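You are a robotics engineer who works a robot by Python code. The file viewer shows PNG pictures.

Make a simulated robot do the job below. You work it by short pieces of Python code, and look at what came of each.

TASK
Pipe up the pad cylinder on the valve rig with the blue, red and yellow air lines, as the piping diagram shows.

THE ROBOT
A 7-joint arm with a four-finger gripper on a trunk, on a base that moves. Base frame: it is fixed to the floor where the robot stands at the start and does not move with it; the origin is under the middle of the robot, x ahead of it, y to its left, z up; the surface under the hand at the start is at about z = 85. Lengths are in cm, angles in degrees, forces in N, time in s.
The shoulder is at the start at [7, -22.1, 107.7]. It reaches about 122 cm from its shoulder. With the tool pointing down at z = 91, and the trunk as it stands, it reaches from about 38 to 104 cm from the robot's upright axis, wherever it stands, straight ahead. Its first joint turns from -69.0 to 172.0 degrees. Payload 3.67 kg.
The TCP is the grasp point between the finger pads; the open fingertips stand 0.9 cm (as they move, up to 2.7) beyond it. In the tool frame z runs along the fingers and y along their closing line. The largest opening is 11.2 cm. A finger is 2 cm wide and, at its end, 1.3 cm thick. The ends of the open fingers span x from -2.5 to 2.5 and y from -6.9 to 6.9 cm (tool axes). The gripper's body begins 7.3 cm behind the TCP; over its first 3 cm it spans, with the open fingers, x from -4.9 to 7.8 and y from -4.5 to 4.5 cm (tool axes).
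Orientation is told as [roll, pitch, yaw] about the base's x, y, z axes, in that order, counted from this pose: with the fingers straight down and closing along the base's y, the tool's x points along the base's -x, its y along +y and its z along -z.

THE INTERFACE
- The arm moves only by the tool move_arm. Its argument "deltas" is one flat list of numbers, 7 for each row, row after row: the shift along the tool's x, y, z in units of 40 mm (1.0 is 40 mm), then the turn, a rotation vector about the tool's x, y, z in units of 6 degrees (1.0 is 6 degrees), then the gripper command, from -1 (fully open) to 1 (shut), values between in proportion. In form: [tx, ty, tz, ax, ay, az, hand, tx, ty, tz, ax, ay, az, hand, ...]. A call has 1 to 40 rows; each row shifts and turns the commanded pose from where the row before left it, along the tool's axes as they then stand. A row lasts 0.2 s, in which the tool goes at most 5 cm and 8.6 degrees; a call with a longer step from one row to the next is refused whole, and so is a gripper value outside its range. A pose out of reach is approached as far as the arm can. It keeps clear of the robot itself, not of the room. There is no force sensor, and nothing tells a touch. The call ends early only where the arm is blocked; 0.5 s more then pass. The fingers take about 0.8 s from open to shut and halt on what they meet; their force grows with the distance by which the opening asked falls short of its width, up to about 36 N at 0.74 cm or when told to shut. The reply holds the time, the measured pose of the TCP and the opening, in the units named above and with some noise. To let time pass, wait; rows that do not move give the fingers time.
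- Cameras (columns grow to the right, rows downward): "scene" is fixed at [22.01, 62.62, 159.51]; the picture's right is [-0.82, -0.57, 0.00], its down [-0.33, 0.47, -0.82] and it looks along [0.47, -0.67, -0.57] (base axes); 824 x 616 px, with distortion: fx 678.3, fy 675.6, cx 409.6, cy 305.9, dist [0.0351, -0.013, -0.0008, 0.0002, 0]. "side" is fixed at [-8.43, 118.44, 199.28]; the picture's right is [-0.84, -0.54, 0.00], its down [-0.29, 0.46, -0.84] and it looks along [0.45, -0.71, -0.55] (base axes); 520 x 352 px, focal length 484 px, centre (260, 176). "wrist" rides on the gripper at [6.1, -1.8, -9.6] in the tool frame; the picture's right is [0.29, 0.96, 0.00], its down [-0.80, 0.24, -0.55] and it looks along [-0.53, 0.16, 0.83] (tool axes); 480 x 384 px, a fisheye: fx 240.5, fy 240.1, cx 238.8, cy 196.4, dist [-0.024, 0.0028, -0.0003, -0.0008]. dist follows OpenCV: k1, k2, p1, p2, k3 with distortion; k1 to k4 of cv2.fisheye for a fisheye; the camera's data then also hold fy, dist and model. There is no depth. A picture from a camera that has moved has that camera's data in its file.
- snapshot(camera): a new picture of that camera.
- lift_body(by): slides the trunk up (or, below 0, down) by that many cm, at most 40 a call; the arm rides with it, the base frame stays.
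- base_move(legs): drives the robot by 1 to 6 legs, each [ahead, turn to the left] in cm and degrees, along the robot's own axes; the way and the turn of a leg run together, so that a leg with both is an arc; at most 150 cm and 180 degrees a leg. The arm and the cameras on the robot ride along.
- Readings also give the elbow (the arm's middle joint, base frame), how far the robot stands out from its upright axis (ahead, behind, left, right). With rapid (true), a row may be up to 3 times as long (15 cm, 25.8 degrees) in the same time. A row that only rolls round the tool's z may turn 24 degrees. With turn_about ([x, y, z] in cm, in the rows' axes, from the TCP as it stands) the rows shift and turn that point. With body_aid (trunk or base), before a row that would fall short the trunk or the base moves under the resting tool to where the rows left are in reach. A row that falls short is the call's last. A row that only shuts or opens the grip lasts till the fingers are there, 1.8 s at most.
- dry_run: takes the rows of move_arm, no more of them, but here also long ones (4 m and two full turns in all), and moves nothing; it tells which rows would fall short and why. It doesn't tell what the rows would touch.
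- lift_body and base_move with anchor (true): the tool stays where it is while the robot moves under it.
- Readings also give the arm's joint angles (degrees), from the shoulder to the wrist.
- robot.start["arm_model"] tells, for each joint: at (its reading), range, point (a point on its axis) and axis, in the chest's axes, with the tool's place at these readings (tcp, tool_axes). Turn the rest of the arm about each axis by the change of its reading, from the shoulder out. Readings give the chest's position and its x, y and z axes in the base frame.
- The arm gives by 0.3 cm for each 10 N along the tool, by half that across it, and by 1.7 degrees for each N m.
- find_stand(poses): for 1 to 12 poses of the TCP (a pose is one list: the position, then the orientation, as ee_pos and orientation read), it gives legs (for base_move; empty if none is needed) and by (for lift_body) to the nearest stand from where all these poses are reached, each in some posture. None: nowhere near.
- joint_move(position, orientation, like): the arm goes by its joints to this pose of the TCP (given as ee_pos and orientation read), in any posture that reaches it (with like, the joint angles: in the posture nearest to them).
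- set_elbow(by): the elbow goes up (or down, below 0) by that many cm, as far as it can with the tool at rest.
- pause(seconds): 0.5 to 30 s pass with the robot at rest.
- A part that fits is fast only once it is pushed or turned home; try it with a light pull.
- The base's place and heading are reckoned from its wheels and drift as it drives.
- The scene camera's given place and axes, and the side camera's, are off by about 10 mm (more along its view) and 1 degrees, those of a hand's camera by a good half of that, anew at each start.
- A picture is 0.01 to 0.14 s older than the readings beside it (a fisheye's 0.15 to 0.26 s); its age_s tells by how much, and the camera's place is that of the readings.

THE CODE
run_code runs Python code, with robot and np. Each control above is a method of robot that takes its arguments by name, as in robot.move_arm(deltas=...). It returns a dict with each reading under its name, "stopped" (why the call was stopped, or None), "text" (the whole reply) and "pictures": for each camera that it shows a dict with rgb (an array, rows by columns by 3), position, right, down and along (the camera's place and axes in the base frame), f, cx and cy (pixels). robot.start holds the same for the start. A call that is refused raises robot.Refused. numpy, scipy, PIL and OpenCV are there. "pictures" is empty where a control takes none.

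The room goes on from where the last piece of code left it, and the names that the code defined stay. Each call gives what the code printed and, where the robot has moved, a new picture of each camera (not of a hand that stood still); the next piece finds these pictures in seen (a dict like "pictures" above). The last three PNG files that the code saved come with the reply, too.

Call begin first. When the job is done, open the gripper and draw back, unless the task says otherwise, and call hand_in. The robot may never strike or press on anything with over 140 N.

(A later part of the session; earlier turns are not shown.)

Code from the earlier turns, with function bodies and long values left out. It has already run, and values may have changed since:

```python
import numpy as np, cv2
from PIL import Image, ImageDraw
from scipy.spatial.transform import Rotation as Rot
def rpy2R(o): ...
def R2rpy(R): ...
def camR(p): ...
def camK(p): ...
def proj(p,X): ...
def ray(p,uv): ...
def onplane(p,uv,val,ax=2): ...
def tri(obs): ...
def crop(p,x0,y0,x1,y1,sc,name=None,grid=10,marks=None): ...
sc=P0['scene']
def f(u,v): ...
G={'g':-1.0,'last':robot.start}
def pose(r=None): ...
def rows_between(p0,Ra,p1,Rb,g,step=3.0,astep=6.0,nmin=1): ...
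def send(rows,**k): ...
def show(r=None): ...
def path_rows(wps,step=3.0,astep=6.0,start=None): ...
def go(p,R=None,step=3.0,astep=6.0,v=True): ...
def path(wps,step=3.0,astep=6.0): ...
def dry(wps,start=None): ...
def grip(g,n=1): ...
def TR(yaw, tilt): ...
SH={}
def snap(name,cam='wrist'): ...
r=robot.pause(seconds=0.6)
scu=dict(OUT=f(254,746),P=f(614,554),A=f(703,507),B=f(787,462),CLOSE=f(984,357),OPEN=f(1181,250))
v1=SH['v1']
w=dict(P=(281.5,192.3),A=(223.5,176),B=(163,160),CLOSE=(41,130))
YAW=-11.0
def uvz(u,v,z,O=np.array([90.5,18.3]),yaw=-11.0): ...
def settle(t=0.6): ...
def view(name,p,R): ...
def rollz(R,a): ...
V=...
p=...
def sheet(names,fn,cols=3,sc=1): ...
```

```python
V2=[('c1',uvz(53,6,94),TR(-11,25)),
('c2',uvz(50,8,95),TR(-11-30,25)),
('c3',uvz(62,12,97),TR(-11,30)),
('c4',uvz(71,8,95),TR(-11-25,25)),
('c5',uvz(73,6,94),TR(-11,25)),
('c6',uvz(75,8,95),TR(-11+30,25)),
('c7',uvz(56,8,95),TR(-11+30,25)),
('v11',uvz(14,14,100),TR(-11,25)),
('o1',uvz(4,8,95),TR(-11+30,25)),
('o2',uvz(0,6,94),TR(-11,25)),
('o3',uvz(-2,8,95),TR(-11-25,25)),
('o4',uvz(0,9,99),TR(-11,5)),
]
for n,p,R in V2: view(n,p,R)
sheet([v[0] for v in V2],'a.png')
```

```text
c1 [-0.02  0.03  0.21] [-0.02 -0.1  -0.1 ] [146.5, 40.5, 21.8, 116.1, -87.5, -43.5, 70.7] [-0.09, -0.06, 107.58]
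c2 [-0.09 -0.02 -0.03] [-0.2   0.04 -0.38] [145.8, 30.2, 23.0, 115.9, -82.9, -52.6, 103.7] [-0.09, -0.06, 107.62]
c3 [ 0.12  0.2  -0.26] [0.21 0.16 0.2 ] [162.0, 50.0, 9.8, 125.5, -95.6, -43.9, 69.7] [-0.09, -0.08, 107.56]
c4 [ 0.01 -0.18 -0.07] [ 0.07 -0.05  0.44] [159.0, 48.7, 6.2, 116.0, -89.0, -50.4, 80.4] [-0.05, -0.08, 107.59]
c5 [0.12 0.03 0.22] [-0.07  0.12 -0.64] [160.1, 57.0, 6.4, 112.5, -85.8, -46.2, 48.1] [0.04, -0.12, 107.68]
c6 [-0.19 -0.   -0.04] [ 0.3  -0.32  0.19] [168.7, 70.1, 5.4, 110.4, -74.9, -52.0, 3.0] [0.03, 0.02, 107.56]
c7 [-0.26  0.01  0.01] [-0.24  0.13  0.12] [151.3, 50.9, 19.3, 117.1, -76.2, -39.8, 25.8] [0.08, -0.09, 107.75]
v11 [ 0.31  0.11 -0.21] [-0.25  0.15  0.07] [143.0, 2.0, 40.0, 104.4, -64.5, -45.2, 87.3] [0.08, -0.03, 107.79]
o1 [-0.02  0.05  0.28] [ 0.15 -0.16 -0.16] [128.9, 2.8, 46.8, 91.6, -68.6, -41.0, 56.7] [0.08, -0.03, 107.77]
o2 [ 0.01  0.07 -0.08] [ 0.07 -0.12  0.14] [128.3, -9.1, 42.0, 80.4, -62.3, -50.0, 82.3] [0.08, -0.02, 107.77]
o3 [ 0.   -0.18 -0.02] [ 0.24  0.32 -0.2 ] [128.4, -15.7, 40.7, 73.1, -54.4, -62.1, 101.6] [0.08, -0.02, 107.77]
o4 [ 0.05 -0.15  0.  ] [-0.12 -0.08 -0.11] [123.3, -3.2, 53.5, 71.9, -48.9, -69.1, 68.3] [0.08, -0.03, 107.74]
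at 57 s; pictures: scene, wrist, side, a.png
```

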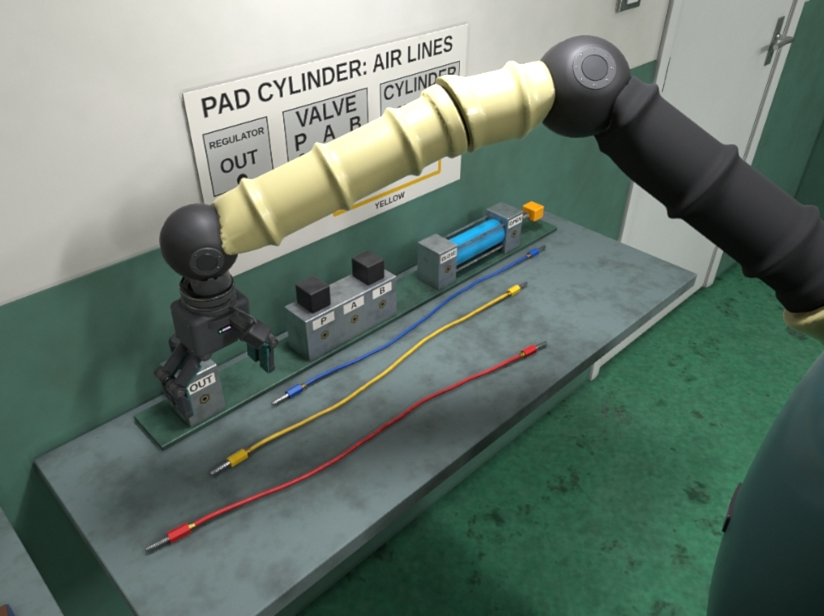

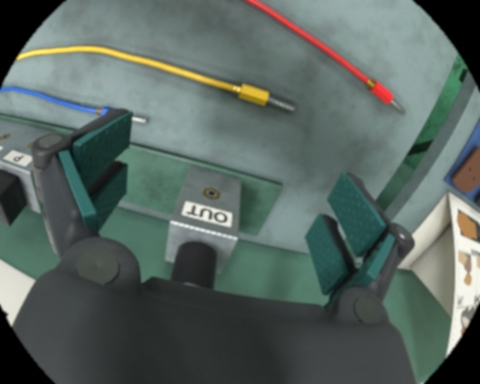

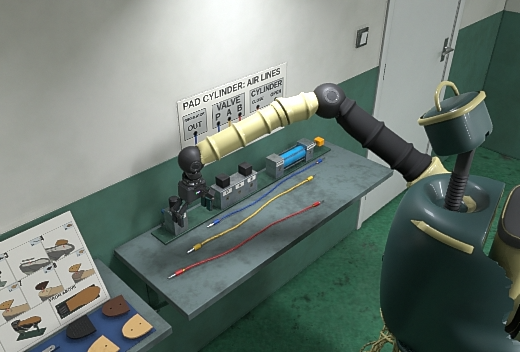

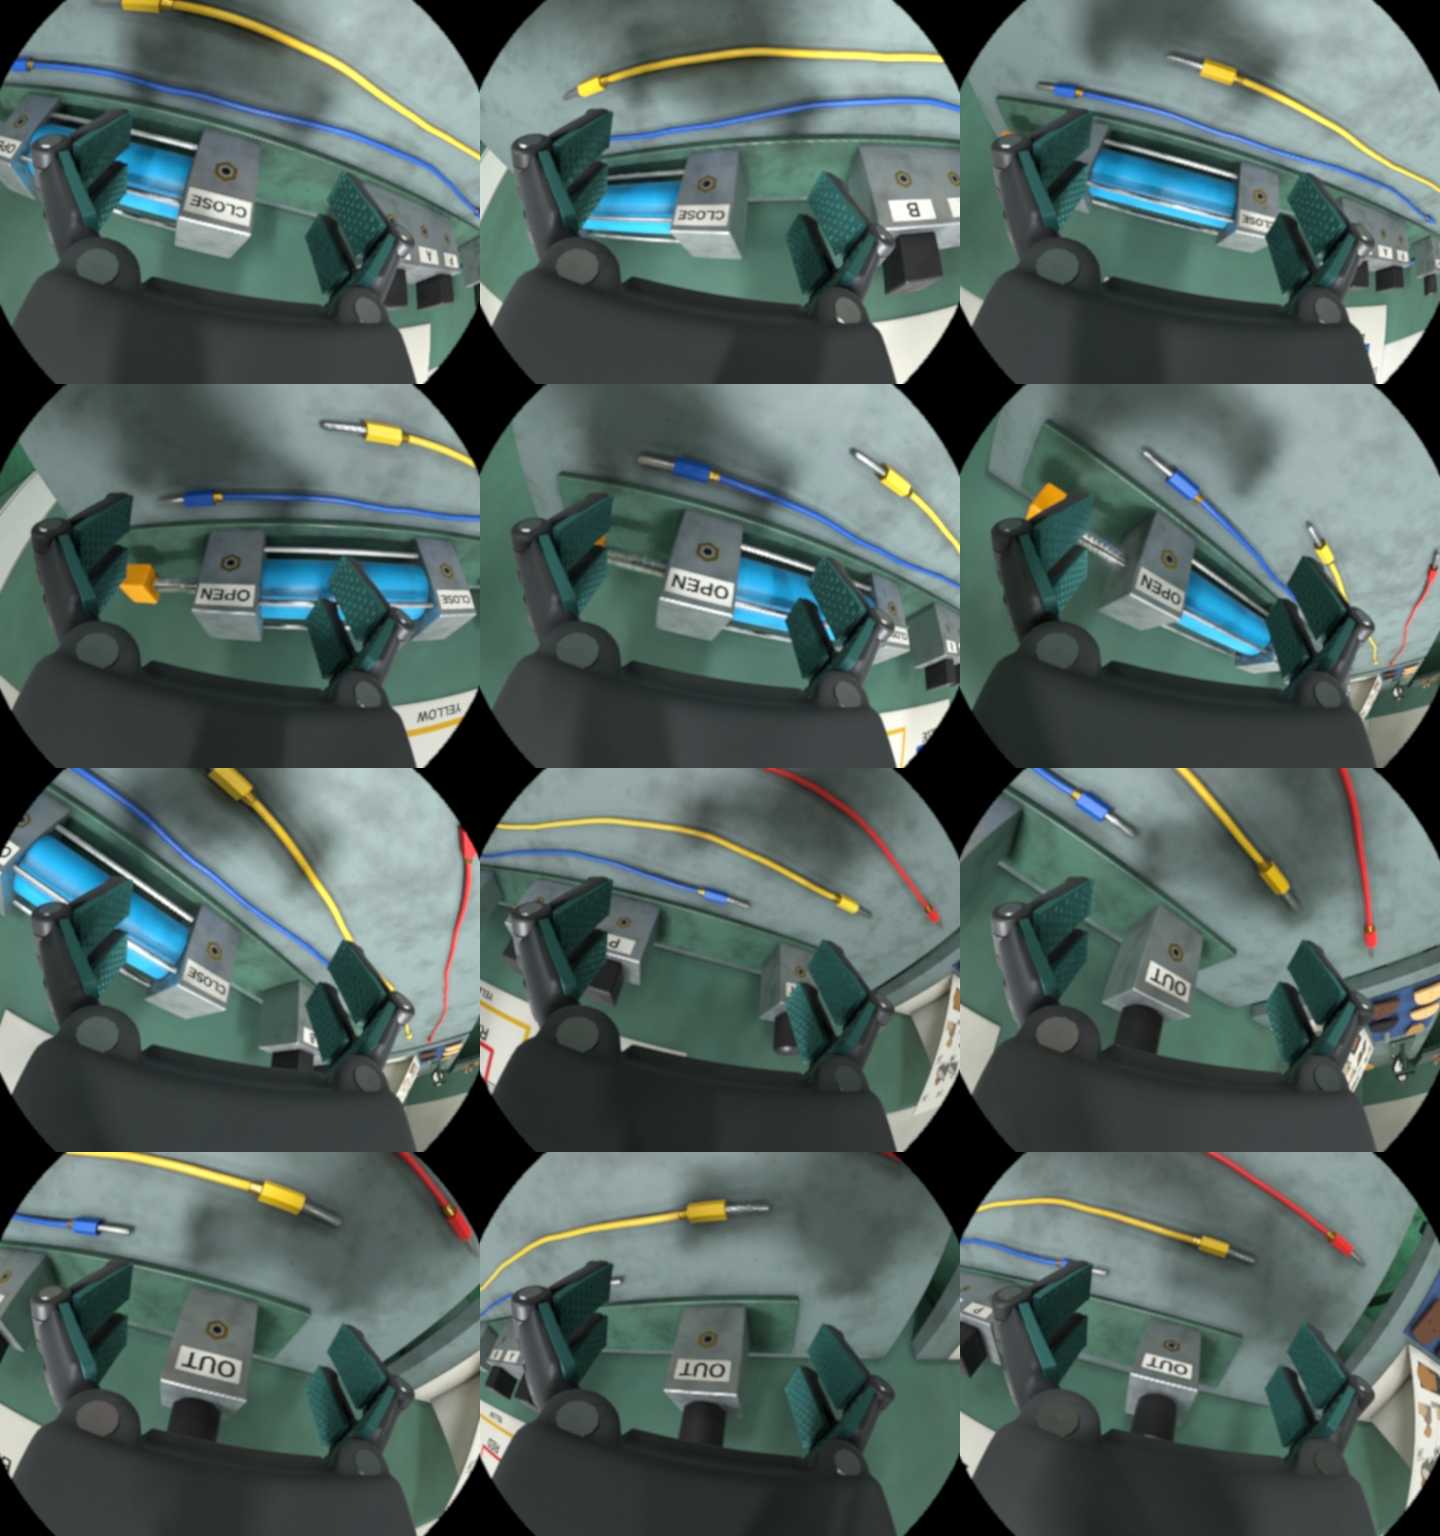

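```python
from scipy.optimize import least_squares
from scipy import ndimage as ndi
# nominal mount
for n in ['v1','v5','o2']:
    p=SH[n]; print(p['tR'].T@(p['position']-p['tp']), np.round(camR(p)@p['tR'],3).tolist())
Cpos=np.mean([p['tR'].T@(p['position']-p['tp']) for p in SH.values()],0)
CR=Rot.from_matrix([camR(p)@p['tR'] for p in SH.values()]).mean().as_matrix()
CAL=np.zeros(6)
def cal(p,c=None):
    c=CAL if c is None else c
    q=dict(p); Rc=camR(p)
    q['position']=p['position']+p['tR']@c[:3]
    R=Rot.from_rotvec(np.radians(c[3:6])).as_matrix()@Rc
    q['right'],q['down'],q['along']=R
    return q
def axes(yaw):
    a=np.radians(yaw); return np.array([np.cos(a),np.sin(a),0]),np.array([np.sin(a),-np.cos(a),0]),np.array([0,0,1.])
def rect(p,X,e1,e2,h=2.0,res=0.04,h2=None):
    h2=h2 or h
    a=np.arange(-h,h+1e-6,res); b=np.arange(-h2,h2+1e-6,res); A,B=np.meshgrid(a,b)
    P=X+A[...,None]*e1+B[...,None]*e2
    uv=proj(p,P.reshape(-1,3)).reshape(A.shape+(2,)).astype(np.float32)
    return cv2.remap(p['rgb'],uv[...,0],uv[...,1],cv2.INTER_CUBIC),a
def ringfit(p,X,h=2.4):
    n,e,z=axes(YAW); im,a=rect(p,X,e,-z,h); f_=im.astype(np.float32)
    br=(f_[...,0]-f_[...,2])/(f_.mean(2)+30)
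    t=np.arange(-27,28)*0.04; TA,TB=np.meshgrid(t,t); rr=np.hypot(TA,TB)
    T=np.exp(-((rr-0.72)/0.17)**2/2).astype(np.float32)
    c=cv2.matchTemplate(br,T,cv2.TM_CCOEFF_NORMED); j,i=np.unravel_index(c.argmax(),c.shape)
    di=dj=0
    if 0<i<c.shape[1]-1 and 0<j<c.shape[0]-1:
        di=.5*(c[j,i-1]-c[j,i+1])/(c[j,i-1]-2*c[j,i]+c[j,i+1]); dj=.5*(c[j-1,i]-c[j+1,i])/(c[j-1,i]-2*c[j,i]+c[j+1,i])
    du=a[0]+(i+di+27)*.04; dv=a[0]+(j+dj+27)*.04
    Y=X+du*e-dv*z
    return proj(p,Y)[0],c.max(),im,(du,dv)
PORT={k:onplane(sc,scu[k],90)-np.array([0,0,.3]) for k in scu}
vis=dict(v1='P A B CLOSE',v2='P A B CLOSE',v3='P A B',v4='P A B',v5='P A B',v6='P A B OUT',v7='P A B',v8='P A B CLOSE OUT',v9='P A',v10='A B CLOSE',c1='CLOSE OPEN',c2='CLOSE B A',c3='CLOSE',c4='OPEN CLOSE',c5='OPEN',c6='OPEN',c7='CLOSE OPEN',v11='P OUT',o1='OUT',o2='OUT',o3='OUT',o4='OUT')
def detect():
    obs=[]; tiles=[]
    for n,ks in vis.items():
        for k in ks.split():
            uv,sc_,im,d=ringfit(cal(SH[n]),PORT[k]); 
            im=im.copy(); cv2.circle(im,(int((d[0]+2.4)/.04+.5),int((d[1]+2.4)/.04+.5)),2,(255,0,255),-1); cv2.putText(im,'%s %s %.2f'%(n,k,sc_),(2,12),0,.35,(255,255,0))
            tiles.append(im); obs.append((n,k,uv,sc_))
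    while len(tiles)%10: tiles.append(tiles[0]*0)
    Image.fromarray(np.vstack([np.hstack(tiles[i:i+10]) for i in range(0,len(tiles),10)])).save('a.png')
    return obs
keys=list(PORT)
def BA(obs):
    def res(x):
        return np.concatenate([proj(cal(SH[n],x[:6]),x[6+3*keys.index(k):9+3*keys.index(k)])[0]-uv for n,k,uv,s_ in obs])
    x0=np.r_[CAL,np.concatenate([PORT[k] for k in keys])]
    return least_squares(res,x0,loss='soft_l1',f_scale=.7)
for it in range(3):
    obs=[o for o in detect() if o[3]>.55]; so=BA(obs); CAL=so.x[:6]
    for i,k in enumerate(keys): PORT[k]=so.x[6+3*i:9+3*i]
    print(len(obs),CAL,np.sqrt(np.mean(so.fun**2)))
for k in keys: print(k,PORT[k])
for o,r_ in zip(obs,so.fun.reshape(-1,2)): print(o[0],o[1],r_,end='; ')
print(np.sqrt(np.diag(np.linalg.inv(so.jac.T@so.jac)))*0.5)
```

```text
[ 5.87 -1.98 -9.56] [[0.287, 0.958, -0.0], [-0.798, 0.239, -0.553], [-0.53, 0.159, 0.833]]
[ 6.13 -1.78 -9.71] [[0.287, 0.958, 0.0], [-0.797, 0.239, -0.555], [-0.532, 0.159, 0.832]]
[ 6.03 -1.84 -9.74] [[0.289, 0.957, -0.001], [-0.797, 0.24, -0.555], [-0.531, 0.161, 0.832]]
39 [ 0.11  0.6  -0.6   0.08  0.1   0.34] 0.7536579882388809
46 [ 0.1   0.6  -0.54  0.06  0.07  0.35] 0.743656727065409
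46 [ 0.1   0.6  -0.54  0.06  0.06  0.34] 0.7452726204990656
OUT [89.37 18.21 90.15]
P [84.67 -3.85 90.21]
A [ 83.33 -10.23  90.21]
B [ 82.  -16.6  90.2]
CLOSE [ 78.53 -33.2   90.18]
OPEN [ 71.74 -53.88  92.43]
v1 P [-0.11  0.26]; v1 A [-0.14  0.42]; v1 B [-0.11  0.4 ]; v1 CLOSE [0.17 0.13]; v2 P [-0.29 -0.02]; v2 A [0.1  0.06]; v2 B [ 0.3  -0.11]; v2 CLOSE [ 0.24 -0.55]; v3 P [0.05 0.81]; v3 A [0.06 0.65]; v3 B [0.17 0.34]; v4 P [0.19 0.33]; v4 A [0.57 0.6 ]; v4 B [0.97 1.01]; v5 P [-0.59 -0.59]; v5 A [-0.67 -0.56]; v5 B [-0.79 -0.54]; v6 P [ 1.23 -0.21]; v6 A [ 0.83 -0.39]; v6 B [ 0.49 -0.5 ]; v6 OUT [0.33 0.11]; v7 P [ 0.46 -0.3 ]; v7 A [ 0.59 -0.2 ]; v7 B [ 0.69 -0.19]; v8 P [-0.95 -0.19]; v8 A [-0.81 -0.25]; v8 B [-0.85 -0.29]; v8 CLOSE [-0.23 -0.44]; v9 P [ 0.46 -0.41]; v9 A [ 0.29 -0.44]; v10 A [-2.79  1.51]; v10 B [-2.8   1.59]; v10 CLOSE [-0.71  1.54]; c1 CLOSE [-0.25  0.03]; c2 CLOSE [ 0.23 -1.08]; c2 B [-0.21 -0.79]; c2 A [-0.05 -0.55]; c3 CLOSE [0.93 0.03]; c4 CLOSE [0.09 0.07]; c7 CLOSE [-0.54  0.15]; v11 P [-0.07  0.5 ]; v11 OUT [-0.66  0.4 ]; o1 OUT [ 0.56 -0.58]; o2 OUT [-1.18  0.24]; o3 OUT [-0.02 -1.69]; o4 OUT [1.   1.58]; Traceback (most recent call last):
  File "code8", line 61, in <module>
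    print(np.sqrt(np.diag(np.linalg.inv(so.jac.T@so.jac)))*0.5)
                          ~~~~~~~~~~~~~^^^^^^^^^^^^^^^^^
numpy.linalg.LinAlgError: Singular matrix
at 57 s; pictures: a.png
```

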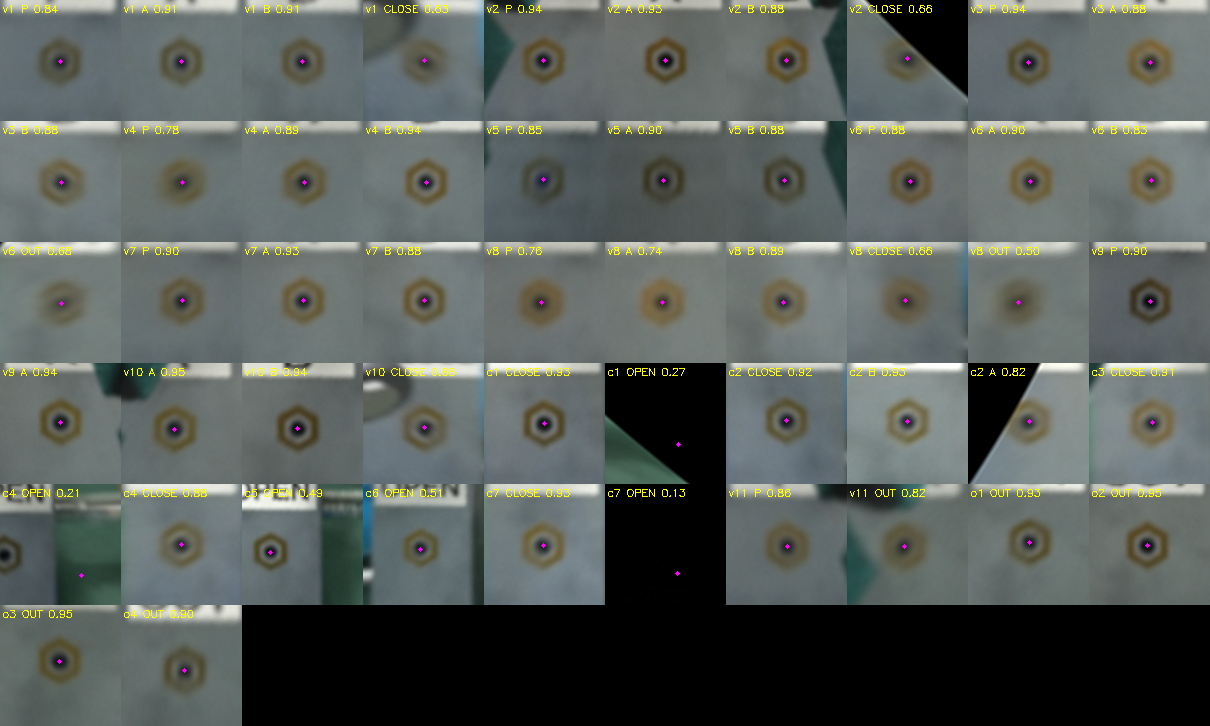

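```python
PORT['OPEN']=np.array([74.45,-52.8,90.2])
for it in range(2):
    obs=[o for o in detect() if o[3]>.7]; so=BA(obs); CAL=so.x[:6]
    for i,k in enumerate(keys): PORT[k]=so.x[6+3*i:9+3*i]
    print(len(obs),CAL,np.sqrt(np.mean(so.fun**2)))
for k in keys: print(k,PORT[k])
print(np.sqrt(np.diag(np.linalg.inv(so.jac.T@so.jac)))*0.7)
for n,p in SH.items(): print(n,p['tR'].T@(p['position']-p['tp'])-Cpos, np.degrees(Rot.from_matrix(camR(p)@p['tR']@CR.T).as_rotvec()),p['age_s'])
print(Cpos)
calA=cal
def calB(p,c=None):
    c=CAL if c is None else c
    q=dict(p); q['position']=p['tp']+p['tR']@(Cpos+c[:3])
    q['right'],q['down'],q['along']=Rot.from_rotvec(np.radians(c[3:6])).as_matrix()@CR@p['tR'].T
    return q
cal=calB; so2=BA(obs); print('B',so2.x,np.sqrt(np.mean(so2.fun**2))); cal=calA
for o,r_,r2 in zip(obs,so.fun.reshape(-1,2),so2.fun.reshape(-1,2)): print(o[0],o[1],r_,r2)
```

```text
46 [ 0.12  0.65 -0.53  0.05  0.13  0.44] 0.7495120529675102
46 [ 0.12  0.65 -0.53  0.05  0.13  0.44] 0.7510361735589797
OUT [89.34 18.25 90.16]
P [84.67 -3.82 90.2 ]
A [ 83.34 -10.21  90.19]
B [ 82.   -16.58  90.19]
CLOSE [ 78.54 -33.17  90.14]
OPEN [ 74.36 -52.81  90.25]
[0.09 0.08 0.1  0.18 0.16 0.1  0.11 0.07 0.13 0.07 0.06 0.1  0.07 0.06
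 0.1  0.07 0.06 0.1  0.07 0.06 0.11 0.08 0.07 0.12]
v1 [-0.13 -0.09  0.18] [-0.06  0.   -0.06] 0.24
v2 [-0.13  0.04 -0.02] [-0.07 -0.14 -0.03] 0.233
v3 [0.   0.17 0.  ] [-0.01 -0.06 -0.04] 0.221
v4 [ 0.09 -0.05 -0.1 ] [-0.16  0.11 -0.03] 0.231
v5 [0.13 0.11 0.03] [ 0.04  0.02 -0.04] 0.242
v6 [-0.07  0.17  0.14] [0.03 0.1  0.14] 0.225
v7 [ 0.04 -0.17 -0.07] [ 0.1   0.1  -0.05] 0.228
v8 [ 0.03 -0.02  0.07] [ 0.12 -0.11  0.06] 0.223
v9 [-0.04  0.01 -0.07] [ 0.02 -0.12 -0.11] 0.235
v10 [ 0.13  0.11 -0.04] [-0.01  0.08 -0.01] 0.248
c1 [0.07 0.03 0.  ] [ 0.05 -0.06  0.03] 0.243
c2 [-0.13 -0.02  0.07] [-0.07 -0.3  -0.06] 0.239
c3 [-0.06 -0.16 -0.06] [ 0.01  0.01 -0.04] 0.234
c4 [-0.04  0.02  0.  ] [-0.04  0.07 -0.01] 0.247
c5 [-0.02 -0.05 -0.01] [-0.02  0.11  0.08] 0.242
c6 [-0.03 -0.12 -0.09] [-0.01  0.08 -0.09] 0.221
c7 [ 0.1   0.01 -0.05] [-0.01  0.03  0.01] 0.248
v11 [ 0.04 -0.08 -0.04] [ 0.02 -0.    0.06] 0.222
o1 [-0.05 -0.15  0.05] [0.07 0.05 0.1 ] 0.235
o2 [0.03 0.05 0.  ] [ 0.03 -0.08 -0.01] 0.231
o3 [-0.06  0.21 -0.09] [-0.01  0.06  0.01] 0.242
o4 [ 0.08 -0.03  0.07] [-0.03  0.05  0.09] 0.22
[ 6.   -1.89 -9.75]
B [  0.29   0.76  -0.27  -0.2    0.35   0.4   89.07  18.26  89.91  84.59
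  -3.84  89.81  83.22 -10.21  89.84  81.84 -16.55  89.87  78.45 -33.16
  89.82  74.18 -52.69  89.95] 0.5538988301963732
v1 P [-0.09  0.3 ] [-1.8  -0.05]
v1 A [-0.13  0.41] [-1.4   0.16]
v1 B [-0.09  0.37] [-0.62  0.23]
v2 P [-0.33  0.03] [0.1 0.5]
v2 A [0.02 0.03] [0.28 0.67]
v2 B [ 0.24 -0.14] [0.38 0.61]
v3 P [-0.01  0.73] [1.34 0.75]
v3 A [0.04 0.48] [1.17 0.67]
v3 B [0.17 0.23] [1.06 0.51]
v4 P [0.16 0.4 ] [ 0.13 -0.46]
v4 A [0.47 0.61] [ 0.3  -0.45]
v4 B [0.86 1.05] [ 0.45 -0.31]
v5 P [-0.75 -0.52] [-0.29 -0.75]
v5 A [-0.77 -0.56] [ 0.08 -0.96]
v5 B [-0.85 -0.58] [ 0.37 -1.14]
v6 P [ 1.26 -0.27] [-0.07 -0.21]
v6 A [ 0.82 -0.51] [-0.22 -0.09]
v6 B [ 0.46 -0.6 ] [-0.23  0.08]
v7 P [ 0.49 -0.18] [0.33 0.32]
v7 A [ 0.63 -0.11] [0.21 0.18]
v7 B [ 0.73 -0.1 ] [ 0.11 -0.01]
v8 P [-0.82 -0.16] [-0.22 -0.41]
v8 A [-0.68 -0.27] [-0.23 -0.36]
v8 B [-0.73 -0.31] [-0.34 -0.22]
v9 P [ 0.39 -0.48] [ 0.22 -0.08]
v9 A [ 0.33 -0.56] [ 0.01 -0.26]
v10 A [-2.93  1.58] [-1.43  0.52]
v10 B [-2.98  1.65] [-1.65  0.38]
v10 CLOSE [-0.29  1.14] [-0.21  0.36]
c1 CLOSE [-0.23 -0.21] [ 0.17 -0.53]
c1 OPEN [-0.18 -0.18] [ 0.23 -0.79]
c2 CLOSE [ 0.27 -1.4 ] [ 0.2  -0.62]
c2 B [-0.2 -0.5] [ 0.18 -0.5 ]
c2 A [ 0.04 -0.27] [ 0.47 -0.33]
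c3 CLOSE [ 0.95 -0.05] [-0.25  0.77]
c4 OPEN [-0.03  0.38] [-0.26  0.27]
c4 CLOSE [0.13 0.14] [0.13 0.3 ]
c5 OPEN [0.45 0.21] [ 0.22 -0.1 ]
c6 OPEN [-0.15 -0.67] [-0.27  0.38]
c7 CLOSE [-0.57 -0.05] [-0.15 -0.2 ]
v11 P [0.05 0.32] [-0.65  0.24]
v11 OUT [-0.44  0.61] [0.21 0.67]
o1 OUT [ 0.77 -0.4 ] [-0.12  0.03]
o2 OUT [-1.13  0.26] [-0.7  -0.31]
o3 OUT [-0.14 -1.75] [ 0.08 -0.32]
o4 OUT [1.11 1.48] [0.61 0.24]
at 57 s; pictures: a.png
```

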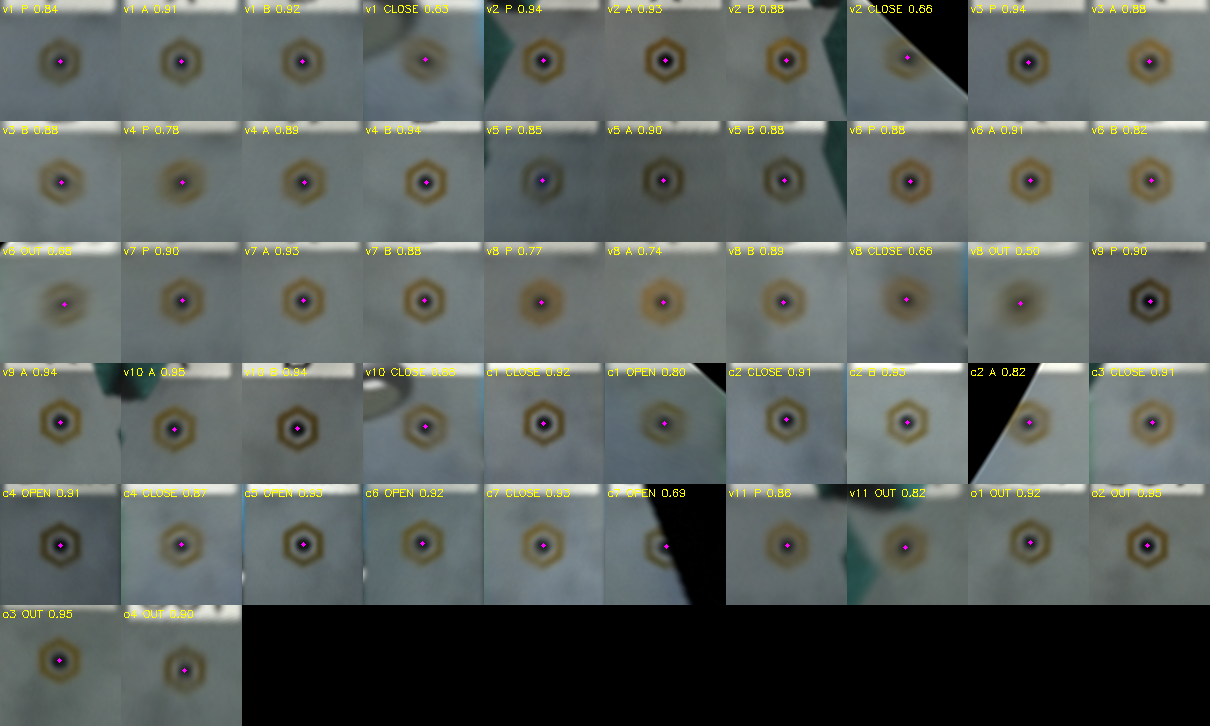

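```python
def calC(p,c=None,w=0.6):
    c=CAL if c is None else c
    q=dict(p)
    tR2=(CR.T@camR(p)).T
    tR=p['tR']@Rot.from_rotvec((1-w)*Rot.from_matrix(p['tR'].T@tR2).as_rotvec()).as_matrix()
    tp=w*p['tp']+(1-w)*(p['position']-tR2@Cpos)
    q['position']=tp+tR@(Cpos+c[:3])
    q['right'],q['down'],q['along']=Rot.from_rotvec(np.radians(c[3:6])).as_matrix()@CR@tR.T
    q['tp'],q['tR']=tp,tR
    return q
for w_ in (0,.3,.5,.6,.7,1):
    cal=lambda p,c=None: calC(p,c,w_)
    so=BA(obs); print(w_,so.x[:6],so.x[9:12],np.sqrt(np.mean(so.fun**2)))
cal=calC; so=BA(obs); CAL=so.x[:6]
for i,k in enumerate(keys): PORT[k]=so.x[6+3*i:9+3*i]; print(k,PORT[k])
PP=np.array([PORT[k] for k in keys]); co=np.polyfit(PP[:,1],PP[:,0],1); YAW=-np.degrees(np.arctan(co[0])); print(YAW,PP[:,0]-np.polyval(co,PP[:,1]))
go(uvz(8,14,98),TR(-11,20))
grip(-1+2*(1-1.6/11.2)); settle(); p=snap('g1'); ps=snap('g1s','scene')
crop(p,0,0,480,384,3,'a.png',grid=20)
u=proj(ps,pose()[0])[0].astype(int); crop(ps,u[0]-70,u[1]-110,u[0]+90,u[1]+50,6,'b.png',marks=proj(ps,pose()[0]))
```

```text
0 [ 0.13  0.65 -0.53  0.06  0.13  0.44] [84.67 -3.82 90.2 ] 0.7518433013985991
0.3 [ 0.18  0.68 -0.46 -0.02  0.21  0.42] [84.63 -3.83 90.08] 0.6251919960234895
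0.5 [ 0.21  0.7  -0.41 -0.08  0.25  0.41] [84.62 -3.84 90.01] 0.5665993335277701
0.6 [ 0.22  0.72 -0.38 -0.1   0.27  0.41] [84.61 -3.84 89.97] 0.5476223653207538
0.7 [ 0.24  0.73 -0.35 -0.13  0.29  0.41] [84.6  -3.84 89.93] 0.5365508428179985
1 [ 0.29  0.76 -0.27 -0.2   0.35  0.4 ] [84.59 -3.84 89.81] 0.5538988301963732
OUT [89.17 18.25 90.02]
P [84.61 -3.84 89.97]
A [ 83.25 -10.21  89.98]
B [ 81.89 -16.57  90.  ]
CLOSE [ 78.48 -33.17  89.95]
OPEN [ 74.25 -52.74  90.07]
-11.863438406007726 [-0.04  0.03  0.02 -0.01  0.07 -0.06]
t 58.6 pos [75.38, 13.03, 97.86] ori [0.2, -20.0, -11.0] w 11.19 q [135.6, 1.0, 46.3, 97.0, -62.5, -51.8, 85.5]
t 59.5 pos [75.37, 13.03, 97.89] ori [0.2, -19.9, -11.0] w 1.61 q [135.6, 1.0, 46.3, 96.9, -62.4, -51.9, 85.4]
at 60 s; pictures: scene, wrist, side, a.png, b.png
```

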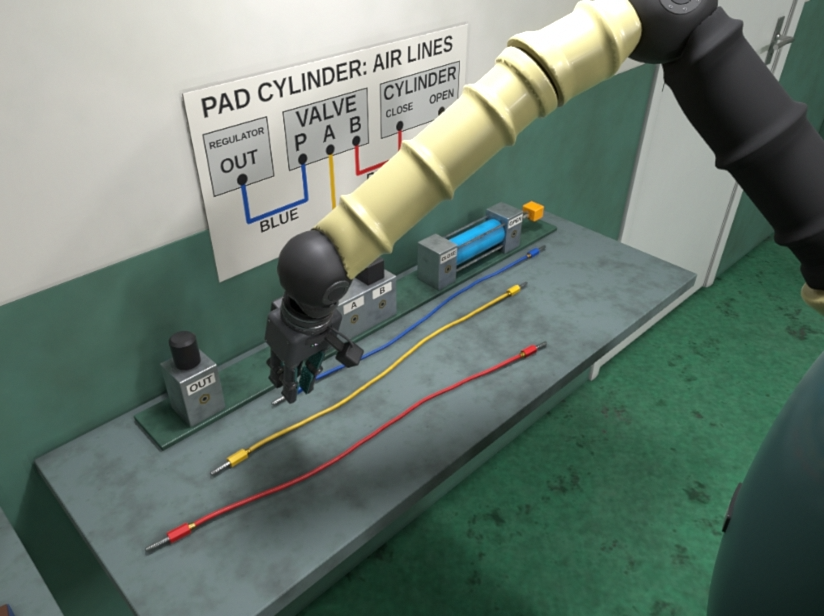

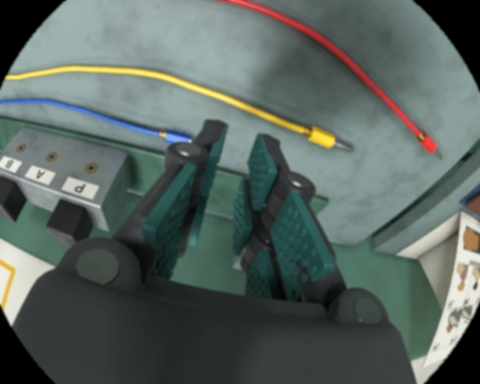

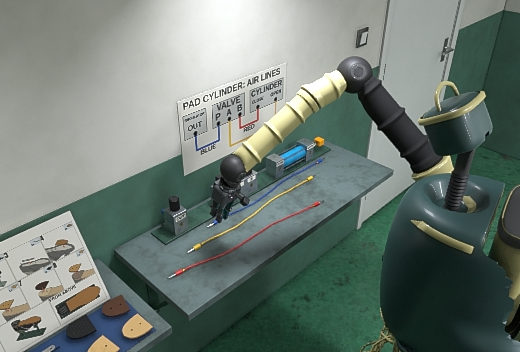

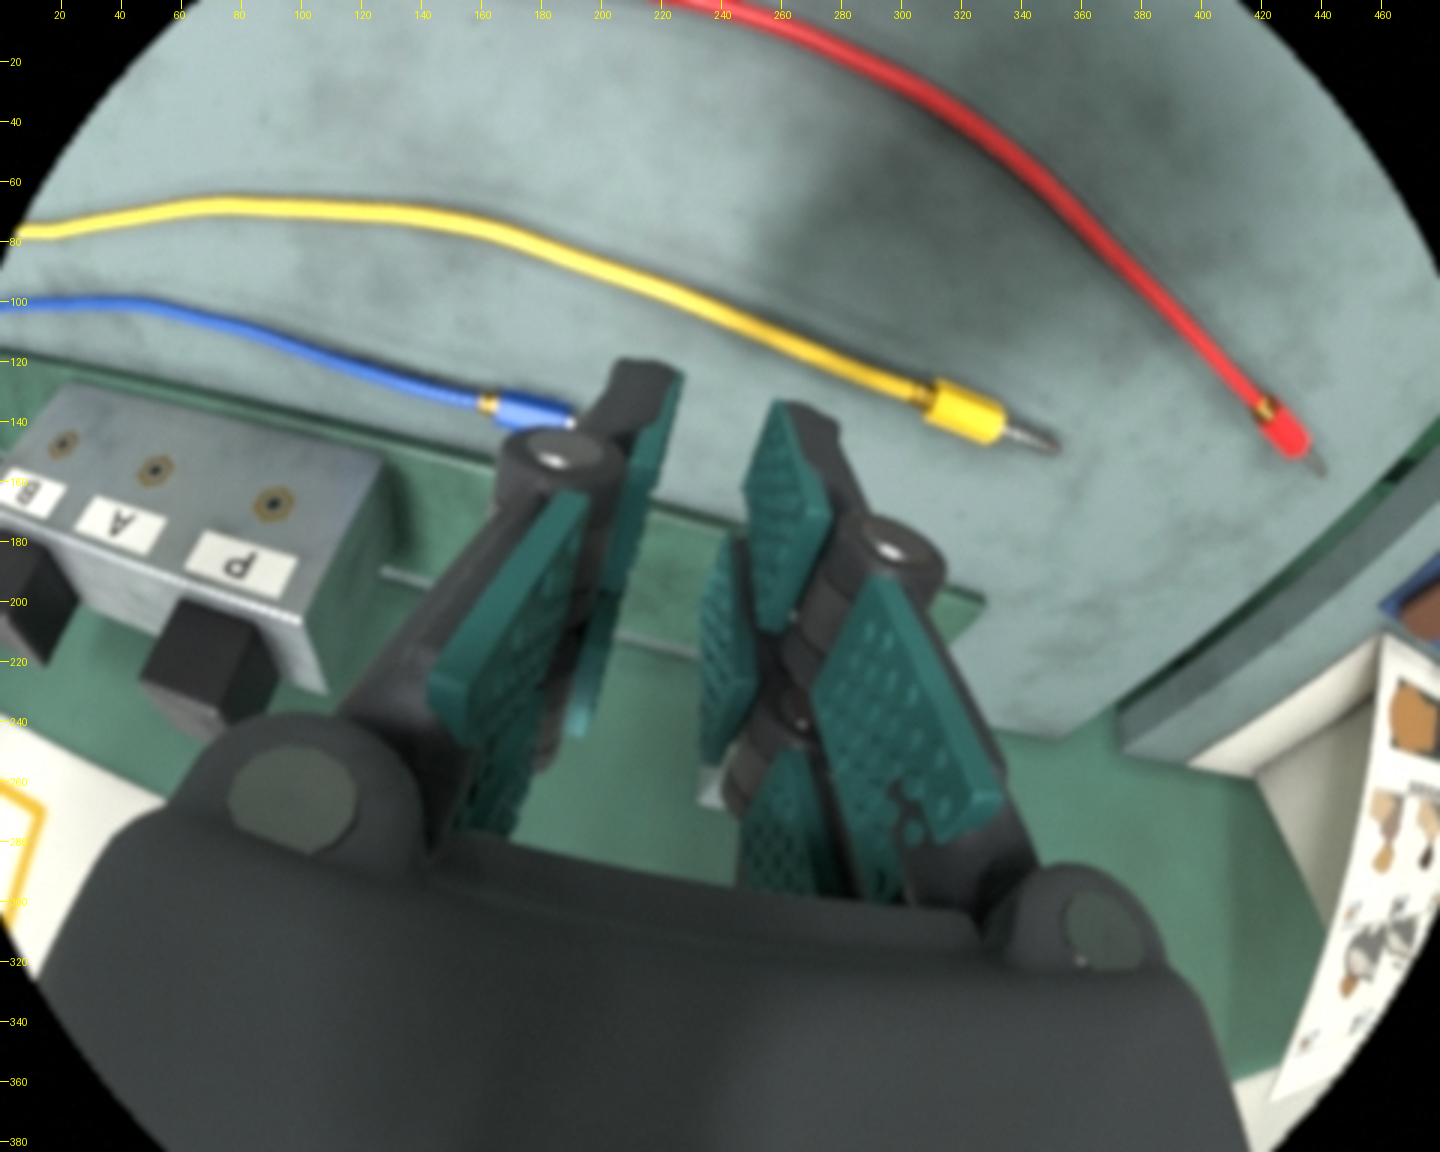

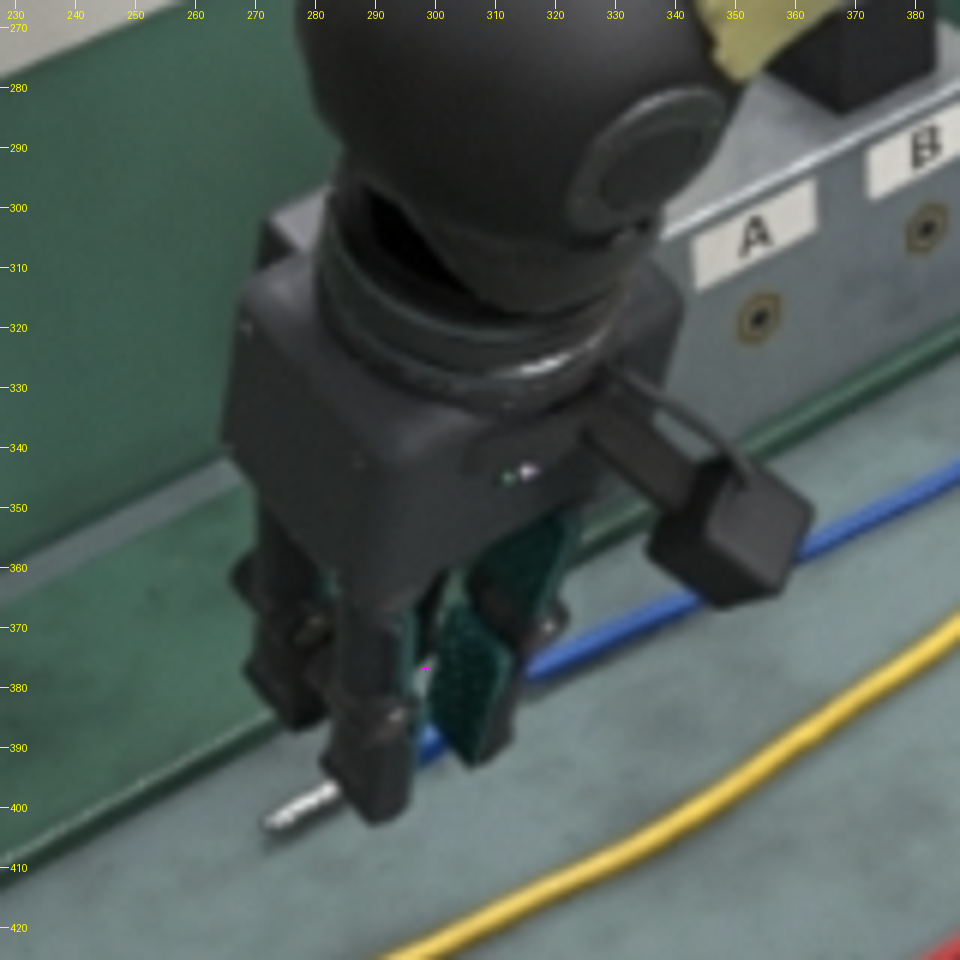

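```python
def toolcam(p=None):
    q=dict(SH['g1'] if p is None else p); q['position']=Cpos+CAL[:3]
    q['right'],q['down'],q['along']=Rot.from_rotvec(np.radians(CAL[3:6])).as_matrix()@CR
    return q
TC=toolcam()
for uv in [(258.5,133.5),(247,162),(277,168),(242,178),(232,205)]: print(uv,onplane(TC,uv,0.8,1))
for uv in [(227,124),(212,175),(206,197),(195,243)]: print(uv,onplane(TC,uv,-0.8,1))
mk=[proj(TC,[x,y,z])[0] for x in (2.5,.5,-.5,-2.5) for y in (-.8,.8) for z in (2.7,)]
crop(SH['g1'],150,100,330,280,6,'b.png',marks=mk)
tiles=[]
for n,c in [('o1',(315,112)),('o2',(290,52)),('o3',(240,58)),('o4',(262,97)),('g1',(325,138)),('v11',(372,138))]:
    tiles.append(np.array(crop(SH[n],c[0]-55,c[1]-35,c[0]+55,c[1]+35,6)))
Image.fromarray(np.vstack([np.hstack(tiles[i:i+2]) for i in (0,2,4)])).save('a.png')
```

```text
(258.5, 133.5) [2.8  0.8  1.38]
(247, 162) [0.94 0.8  1.75]
(277, 168) [ 3.47  0.8  -3.76]
(242, 178) [0.02 0.8  1.52]
(232, 205) [-1.99  0.8   1.64]
(227, 124) [ 2.38 -0.8   2.87]
(212, 175) [-1.13 -0.8   3.05]
(206, 197) [-2.75 -0.8   2.88]
(195, 243) [-4.87 -0.8   0.63]
at 60 s; pictures: b.png, a.png
```

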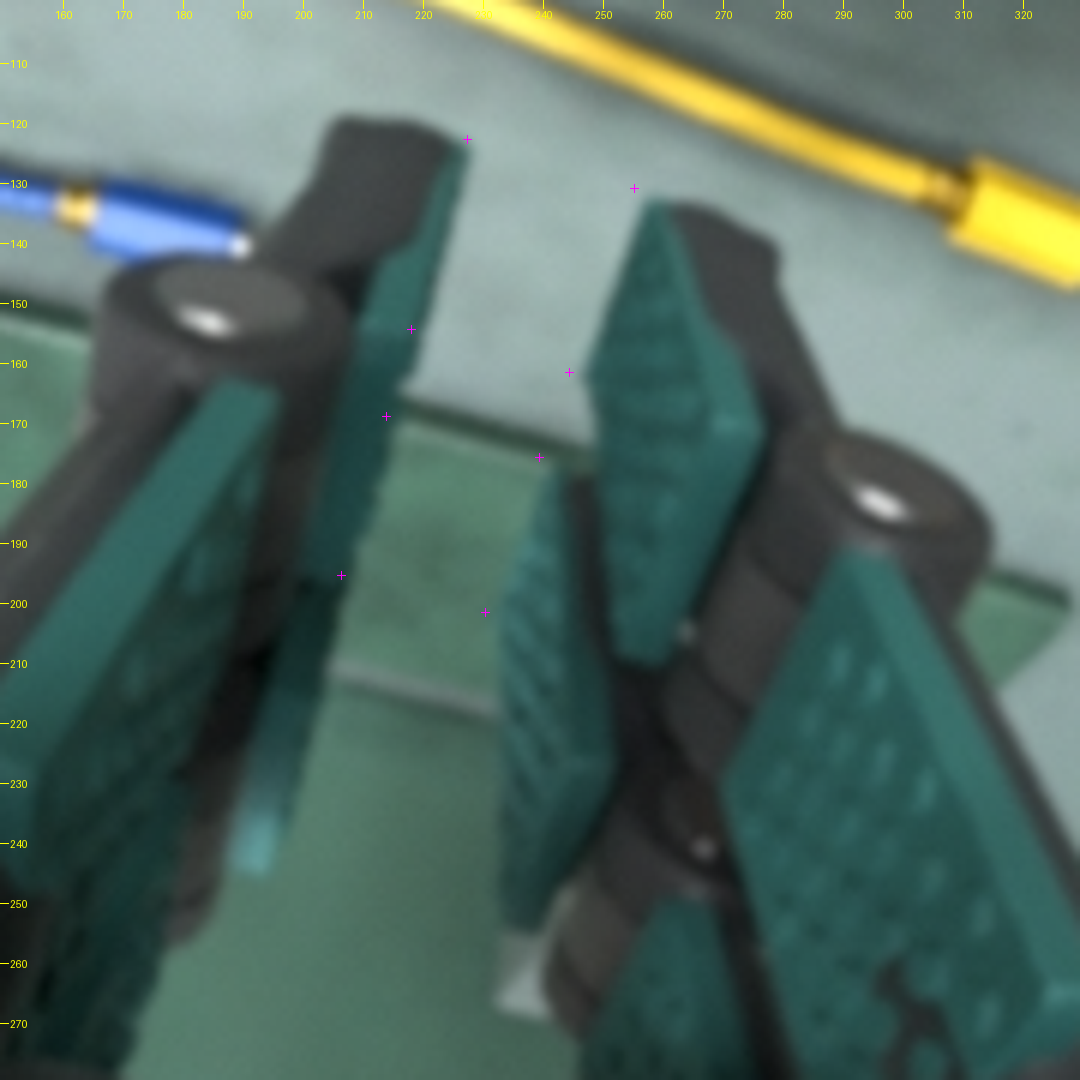

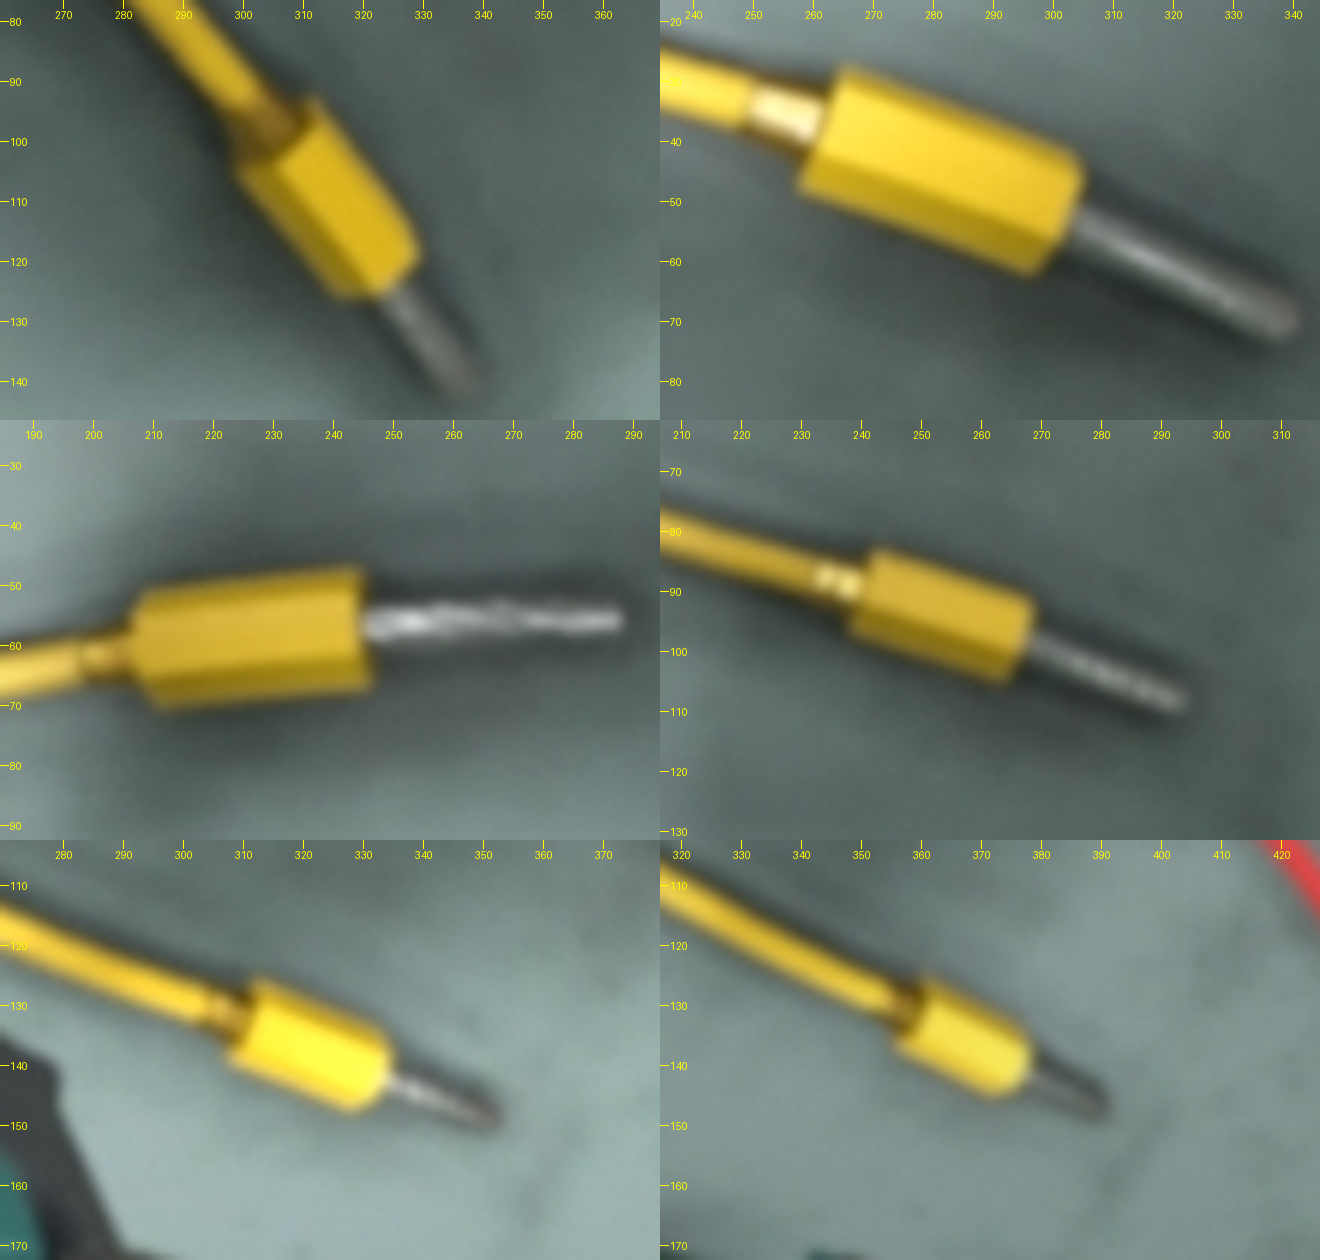

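```python
def T(d): 
    X,e=tri([(cal(SH[n]),uv) for n,uv in d.items()]); print(X,e); return X
a=T(dict(o2=(261.5,37.5),o3=(207,60.5),o4=(240,89.5),g1=(309.5,132.5),o1=(306,99.5)))
b=T(dict(o2=(301,52.5),o3=(245.5,56.5),o4=(266,98.5)))
c=T(dict(o2=(341,70),o3=(289,55.5),o4=(295,109),g1=(353,149),o1=(338.5,142),v11=(391,148)))
print(np.linalg.norm(a-b),np.linalg.norm(b-c))
# top-down rectified views
for n in ['o2','o3','o4']:
    im,_=rect(cal(SH[n]),b,np.array([0,-1.,0]),np.array([-1.,0,0]),5,0.02,2); Image.fromarray(im).save(n+'.png')
ims=[np.array(Image.open(n+'.png')) for n in ['o2','o3','o4']]
Image.fromarray(np.vstack(ims)).save('b.png')
# face-plane rectified views
n_,e_,z_=axes(YAW)
ims=[]
for n,k in [('v8','A'),('c3','CLOSE'),('o2','OUT')]:
    im,aa=rect(cal(SH[n]),PORT[k]+2*z_,e_,-z_,14,0.04,9); im=im.copy()
    for zz in range(-6,12): cv2.line(im,(0,int((9+2-zz)/.04)),(12,int((9+2-zz)/.04)),(255,255,0)); cv2.putText(im,str(zz),(14,int((9+2-zz)/.04)+3),0,.35,(255,255,0))
    ims.append(im)
Image.fromarray(np.vstack(ims)).save('a.png')
```

```text
[79.71 19.95 85.88] [array([-2.5, -1. ]), array([ 0.5, -0.4]), array([0.5, 0.4]), array([0.7, 0.4]), array([-0.2, -0.1])]
[80.31 22.57 85.82] [array([-1.4, -0.4]), array([-0.4, -0.2]), array([1.1, 0.4])]
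[80.94 25.52 85.62] [array([-1.1, -0.1]), array([ 0.1, -2. ]), array([ 0.4, -0.2]), array([0.4, 1.1]), array([-0.7, -0.9]), array([-0.1,  0.5])]
2.683940885119787 3.027017138018331
at 60 s; pictures: o4.png, b.png, a.png
```

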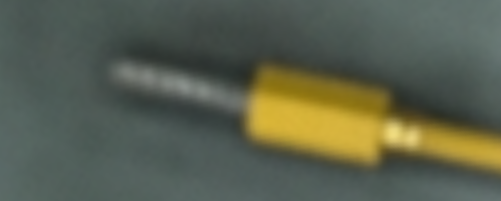

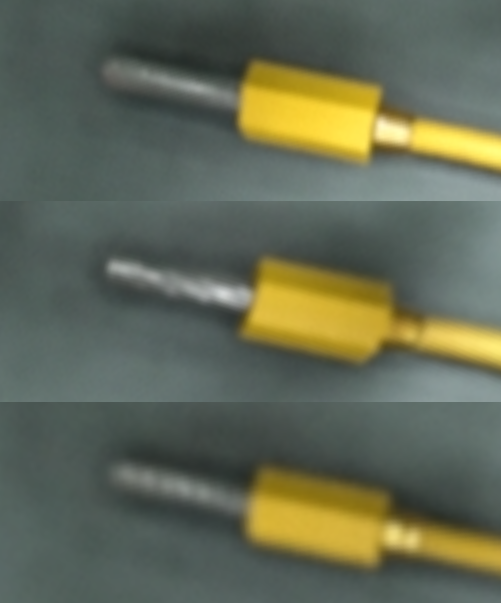

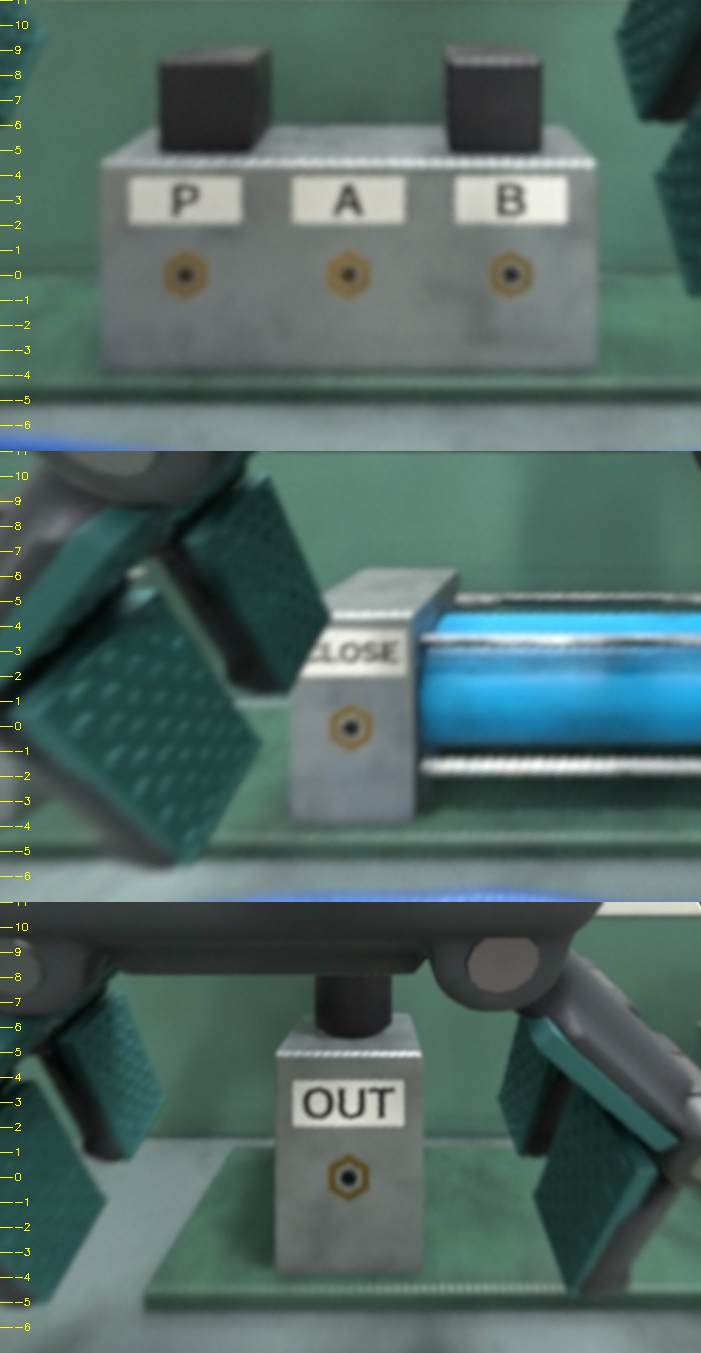

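```python
def gw(w): return float(np.clip(-1+2*(1-w/11.2),-1,1))
O=PORT['OUT'].copy()
n_,e_,z_=axes(YAW)
def U(u,v,z): q=O+u*e_-v*n_; q[2]=z; return q
def toU(X): X=np.array(X); return np.array([(X-O)@e_,-(X-O)@n_,X[2]])
for k in keys: print(k,toU(PORT[k]))
go([70,0,100],TR(35,0)); settle(); ps=snap('g2s','scene')
tp,tR=pose(); u=proj(ps,tp)[0].astype(int)
mk=proj(ps,[tp+tR@np.array(q) for q in [(0,0,0),(-2.5,2,2.7),(2.5,2,2.7),(-4.9,4.5,-7.3),(-4.9,4.5,-10.3),(-4.9,-4.5,-7.3),(4.9,4.5,-7.3)]])
crop(ps,u[0]-80,u[1]-120,u[0]+80,u[1]+40,6,'b.png',marks=mk)
# knob / coil: rectify on the vertical plane through OUT along the normal
ims=[]
for n,X in [('v10',PORT['OUT']),('v2',PORT['OUT']),('v11',PORT['OUT']),('c2',PORT['B'])]:
    im,aa=rect(cal(SH[n]),X+4*z_+2*n_,n_,-z_,8,0.04,9); im=im.copy()
    for zz in range(-4,13): cv2.line(im,(0,int((13-zz)/.04)),(12,int((13-zz)/.04)),(255,255,0)); cv2.putText(im,str(zz),(14,int((13-zz)/.04)+3),0,.35,(255,255,0))
    for xx in range(-5,10): cv2.line(im,(int((6+xx)/.04),0),(int((6+xx)/.04),12),(255,255,0)); cv2.putText(im,str(xx),(int((6+xx)/.04)-3,24),0,.35,(255,255,0))
    ims.append(im)
Image.fromarray(np.vstack([np.hstack(ims[:2]),np.hstack(ims[2:])])).save('a.png')
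```

```text
OUT [ 0.    0.   90.02]
P [22.56 -0.07 89.97]
A [29.07 -0.06 89.98]
B [35.57 -0.03 90.  ]
CLOSE [52.52 -0.11 89.95]
OPEN [72.55  0.02 90.07]
t 62.4 pos [69.8, 0.34, 100.18] ori [-0.5, -0.4, 35.2] w 1.61 q [130.3, 21.7, 55.1, 103.0, -55.7, -68.3, 27.7]
at 63 s; pictures: scene, wrist, side, b.png, a.png
```

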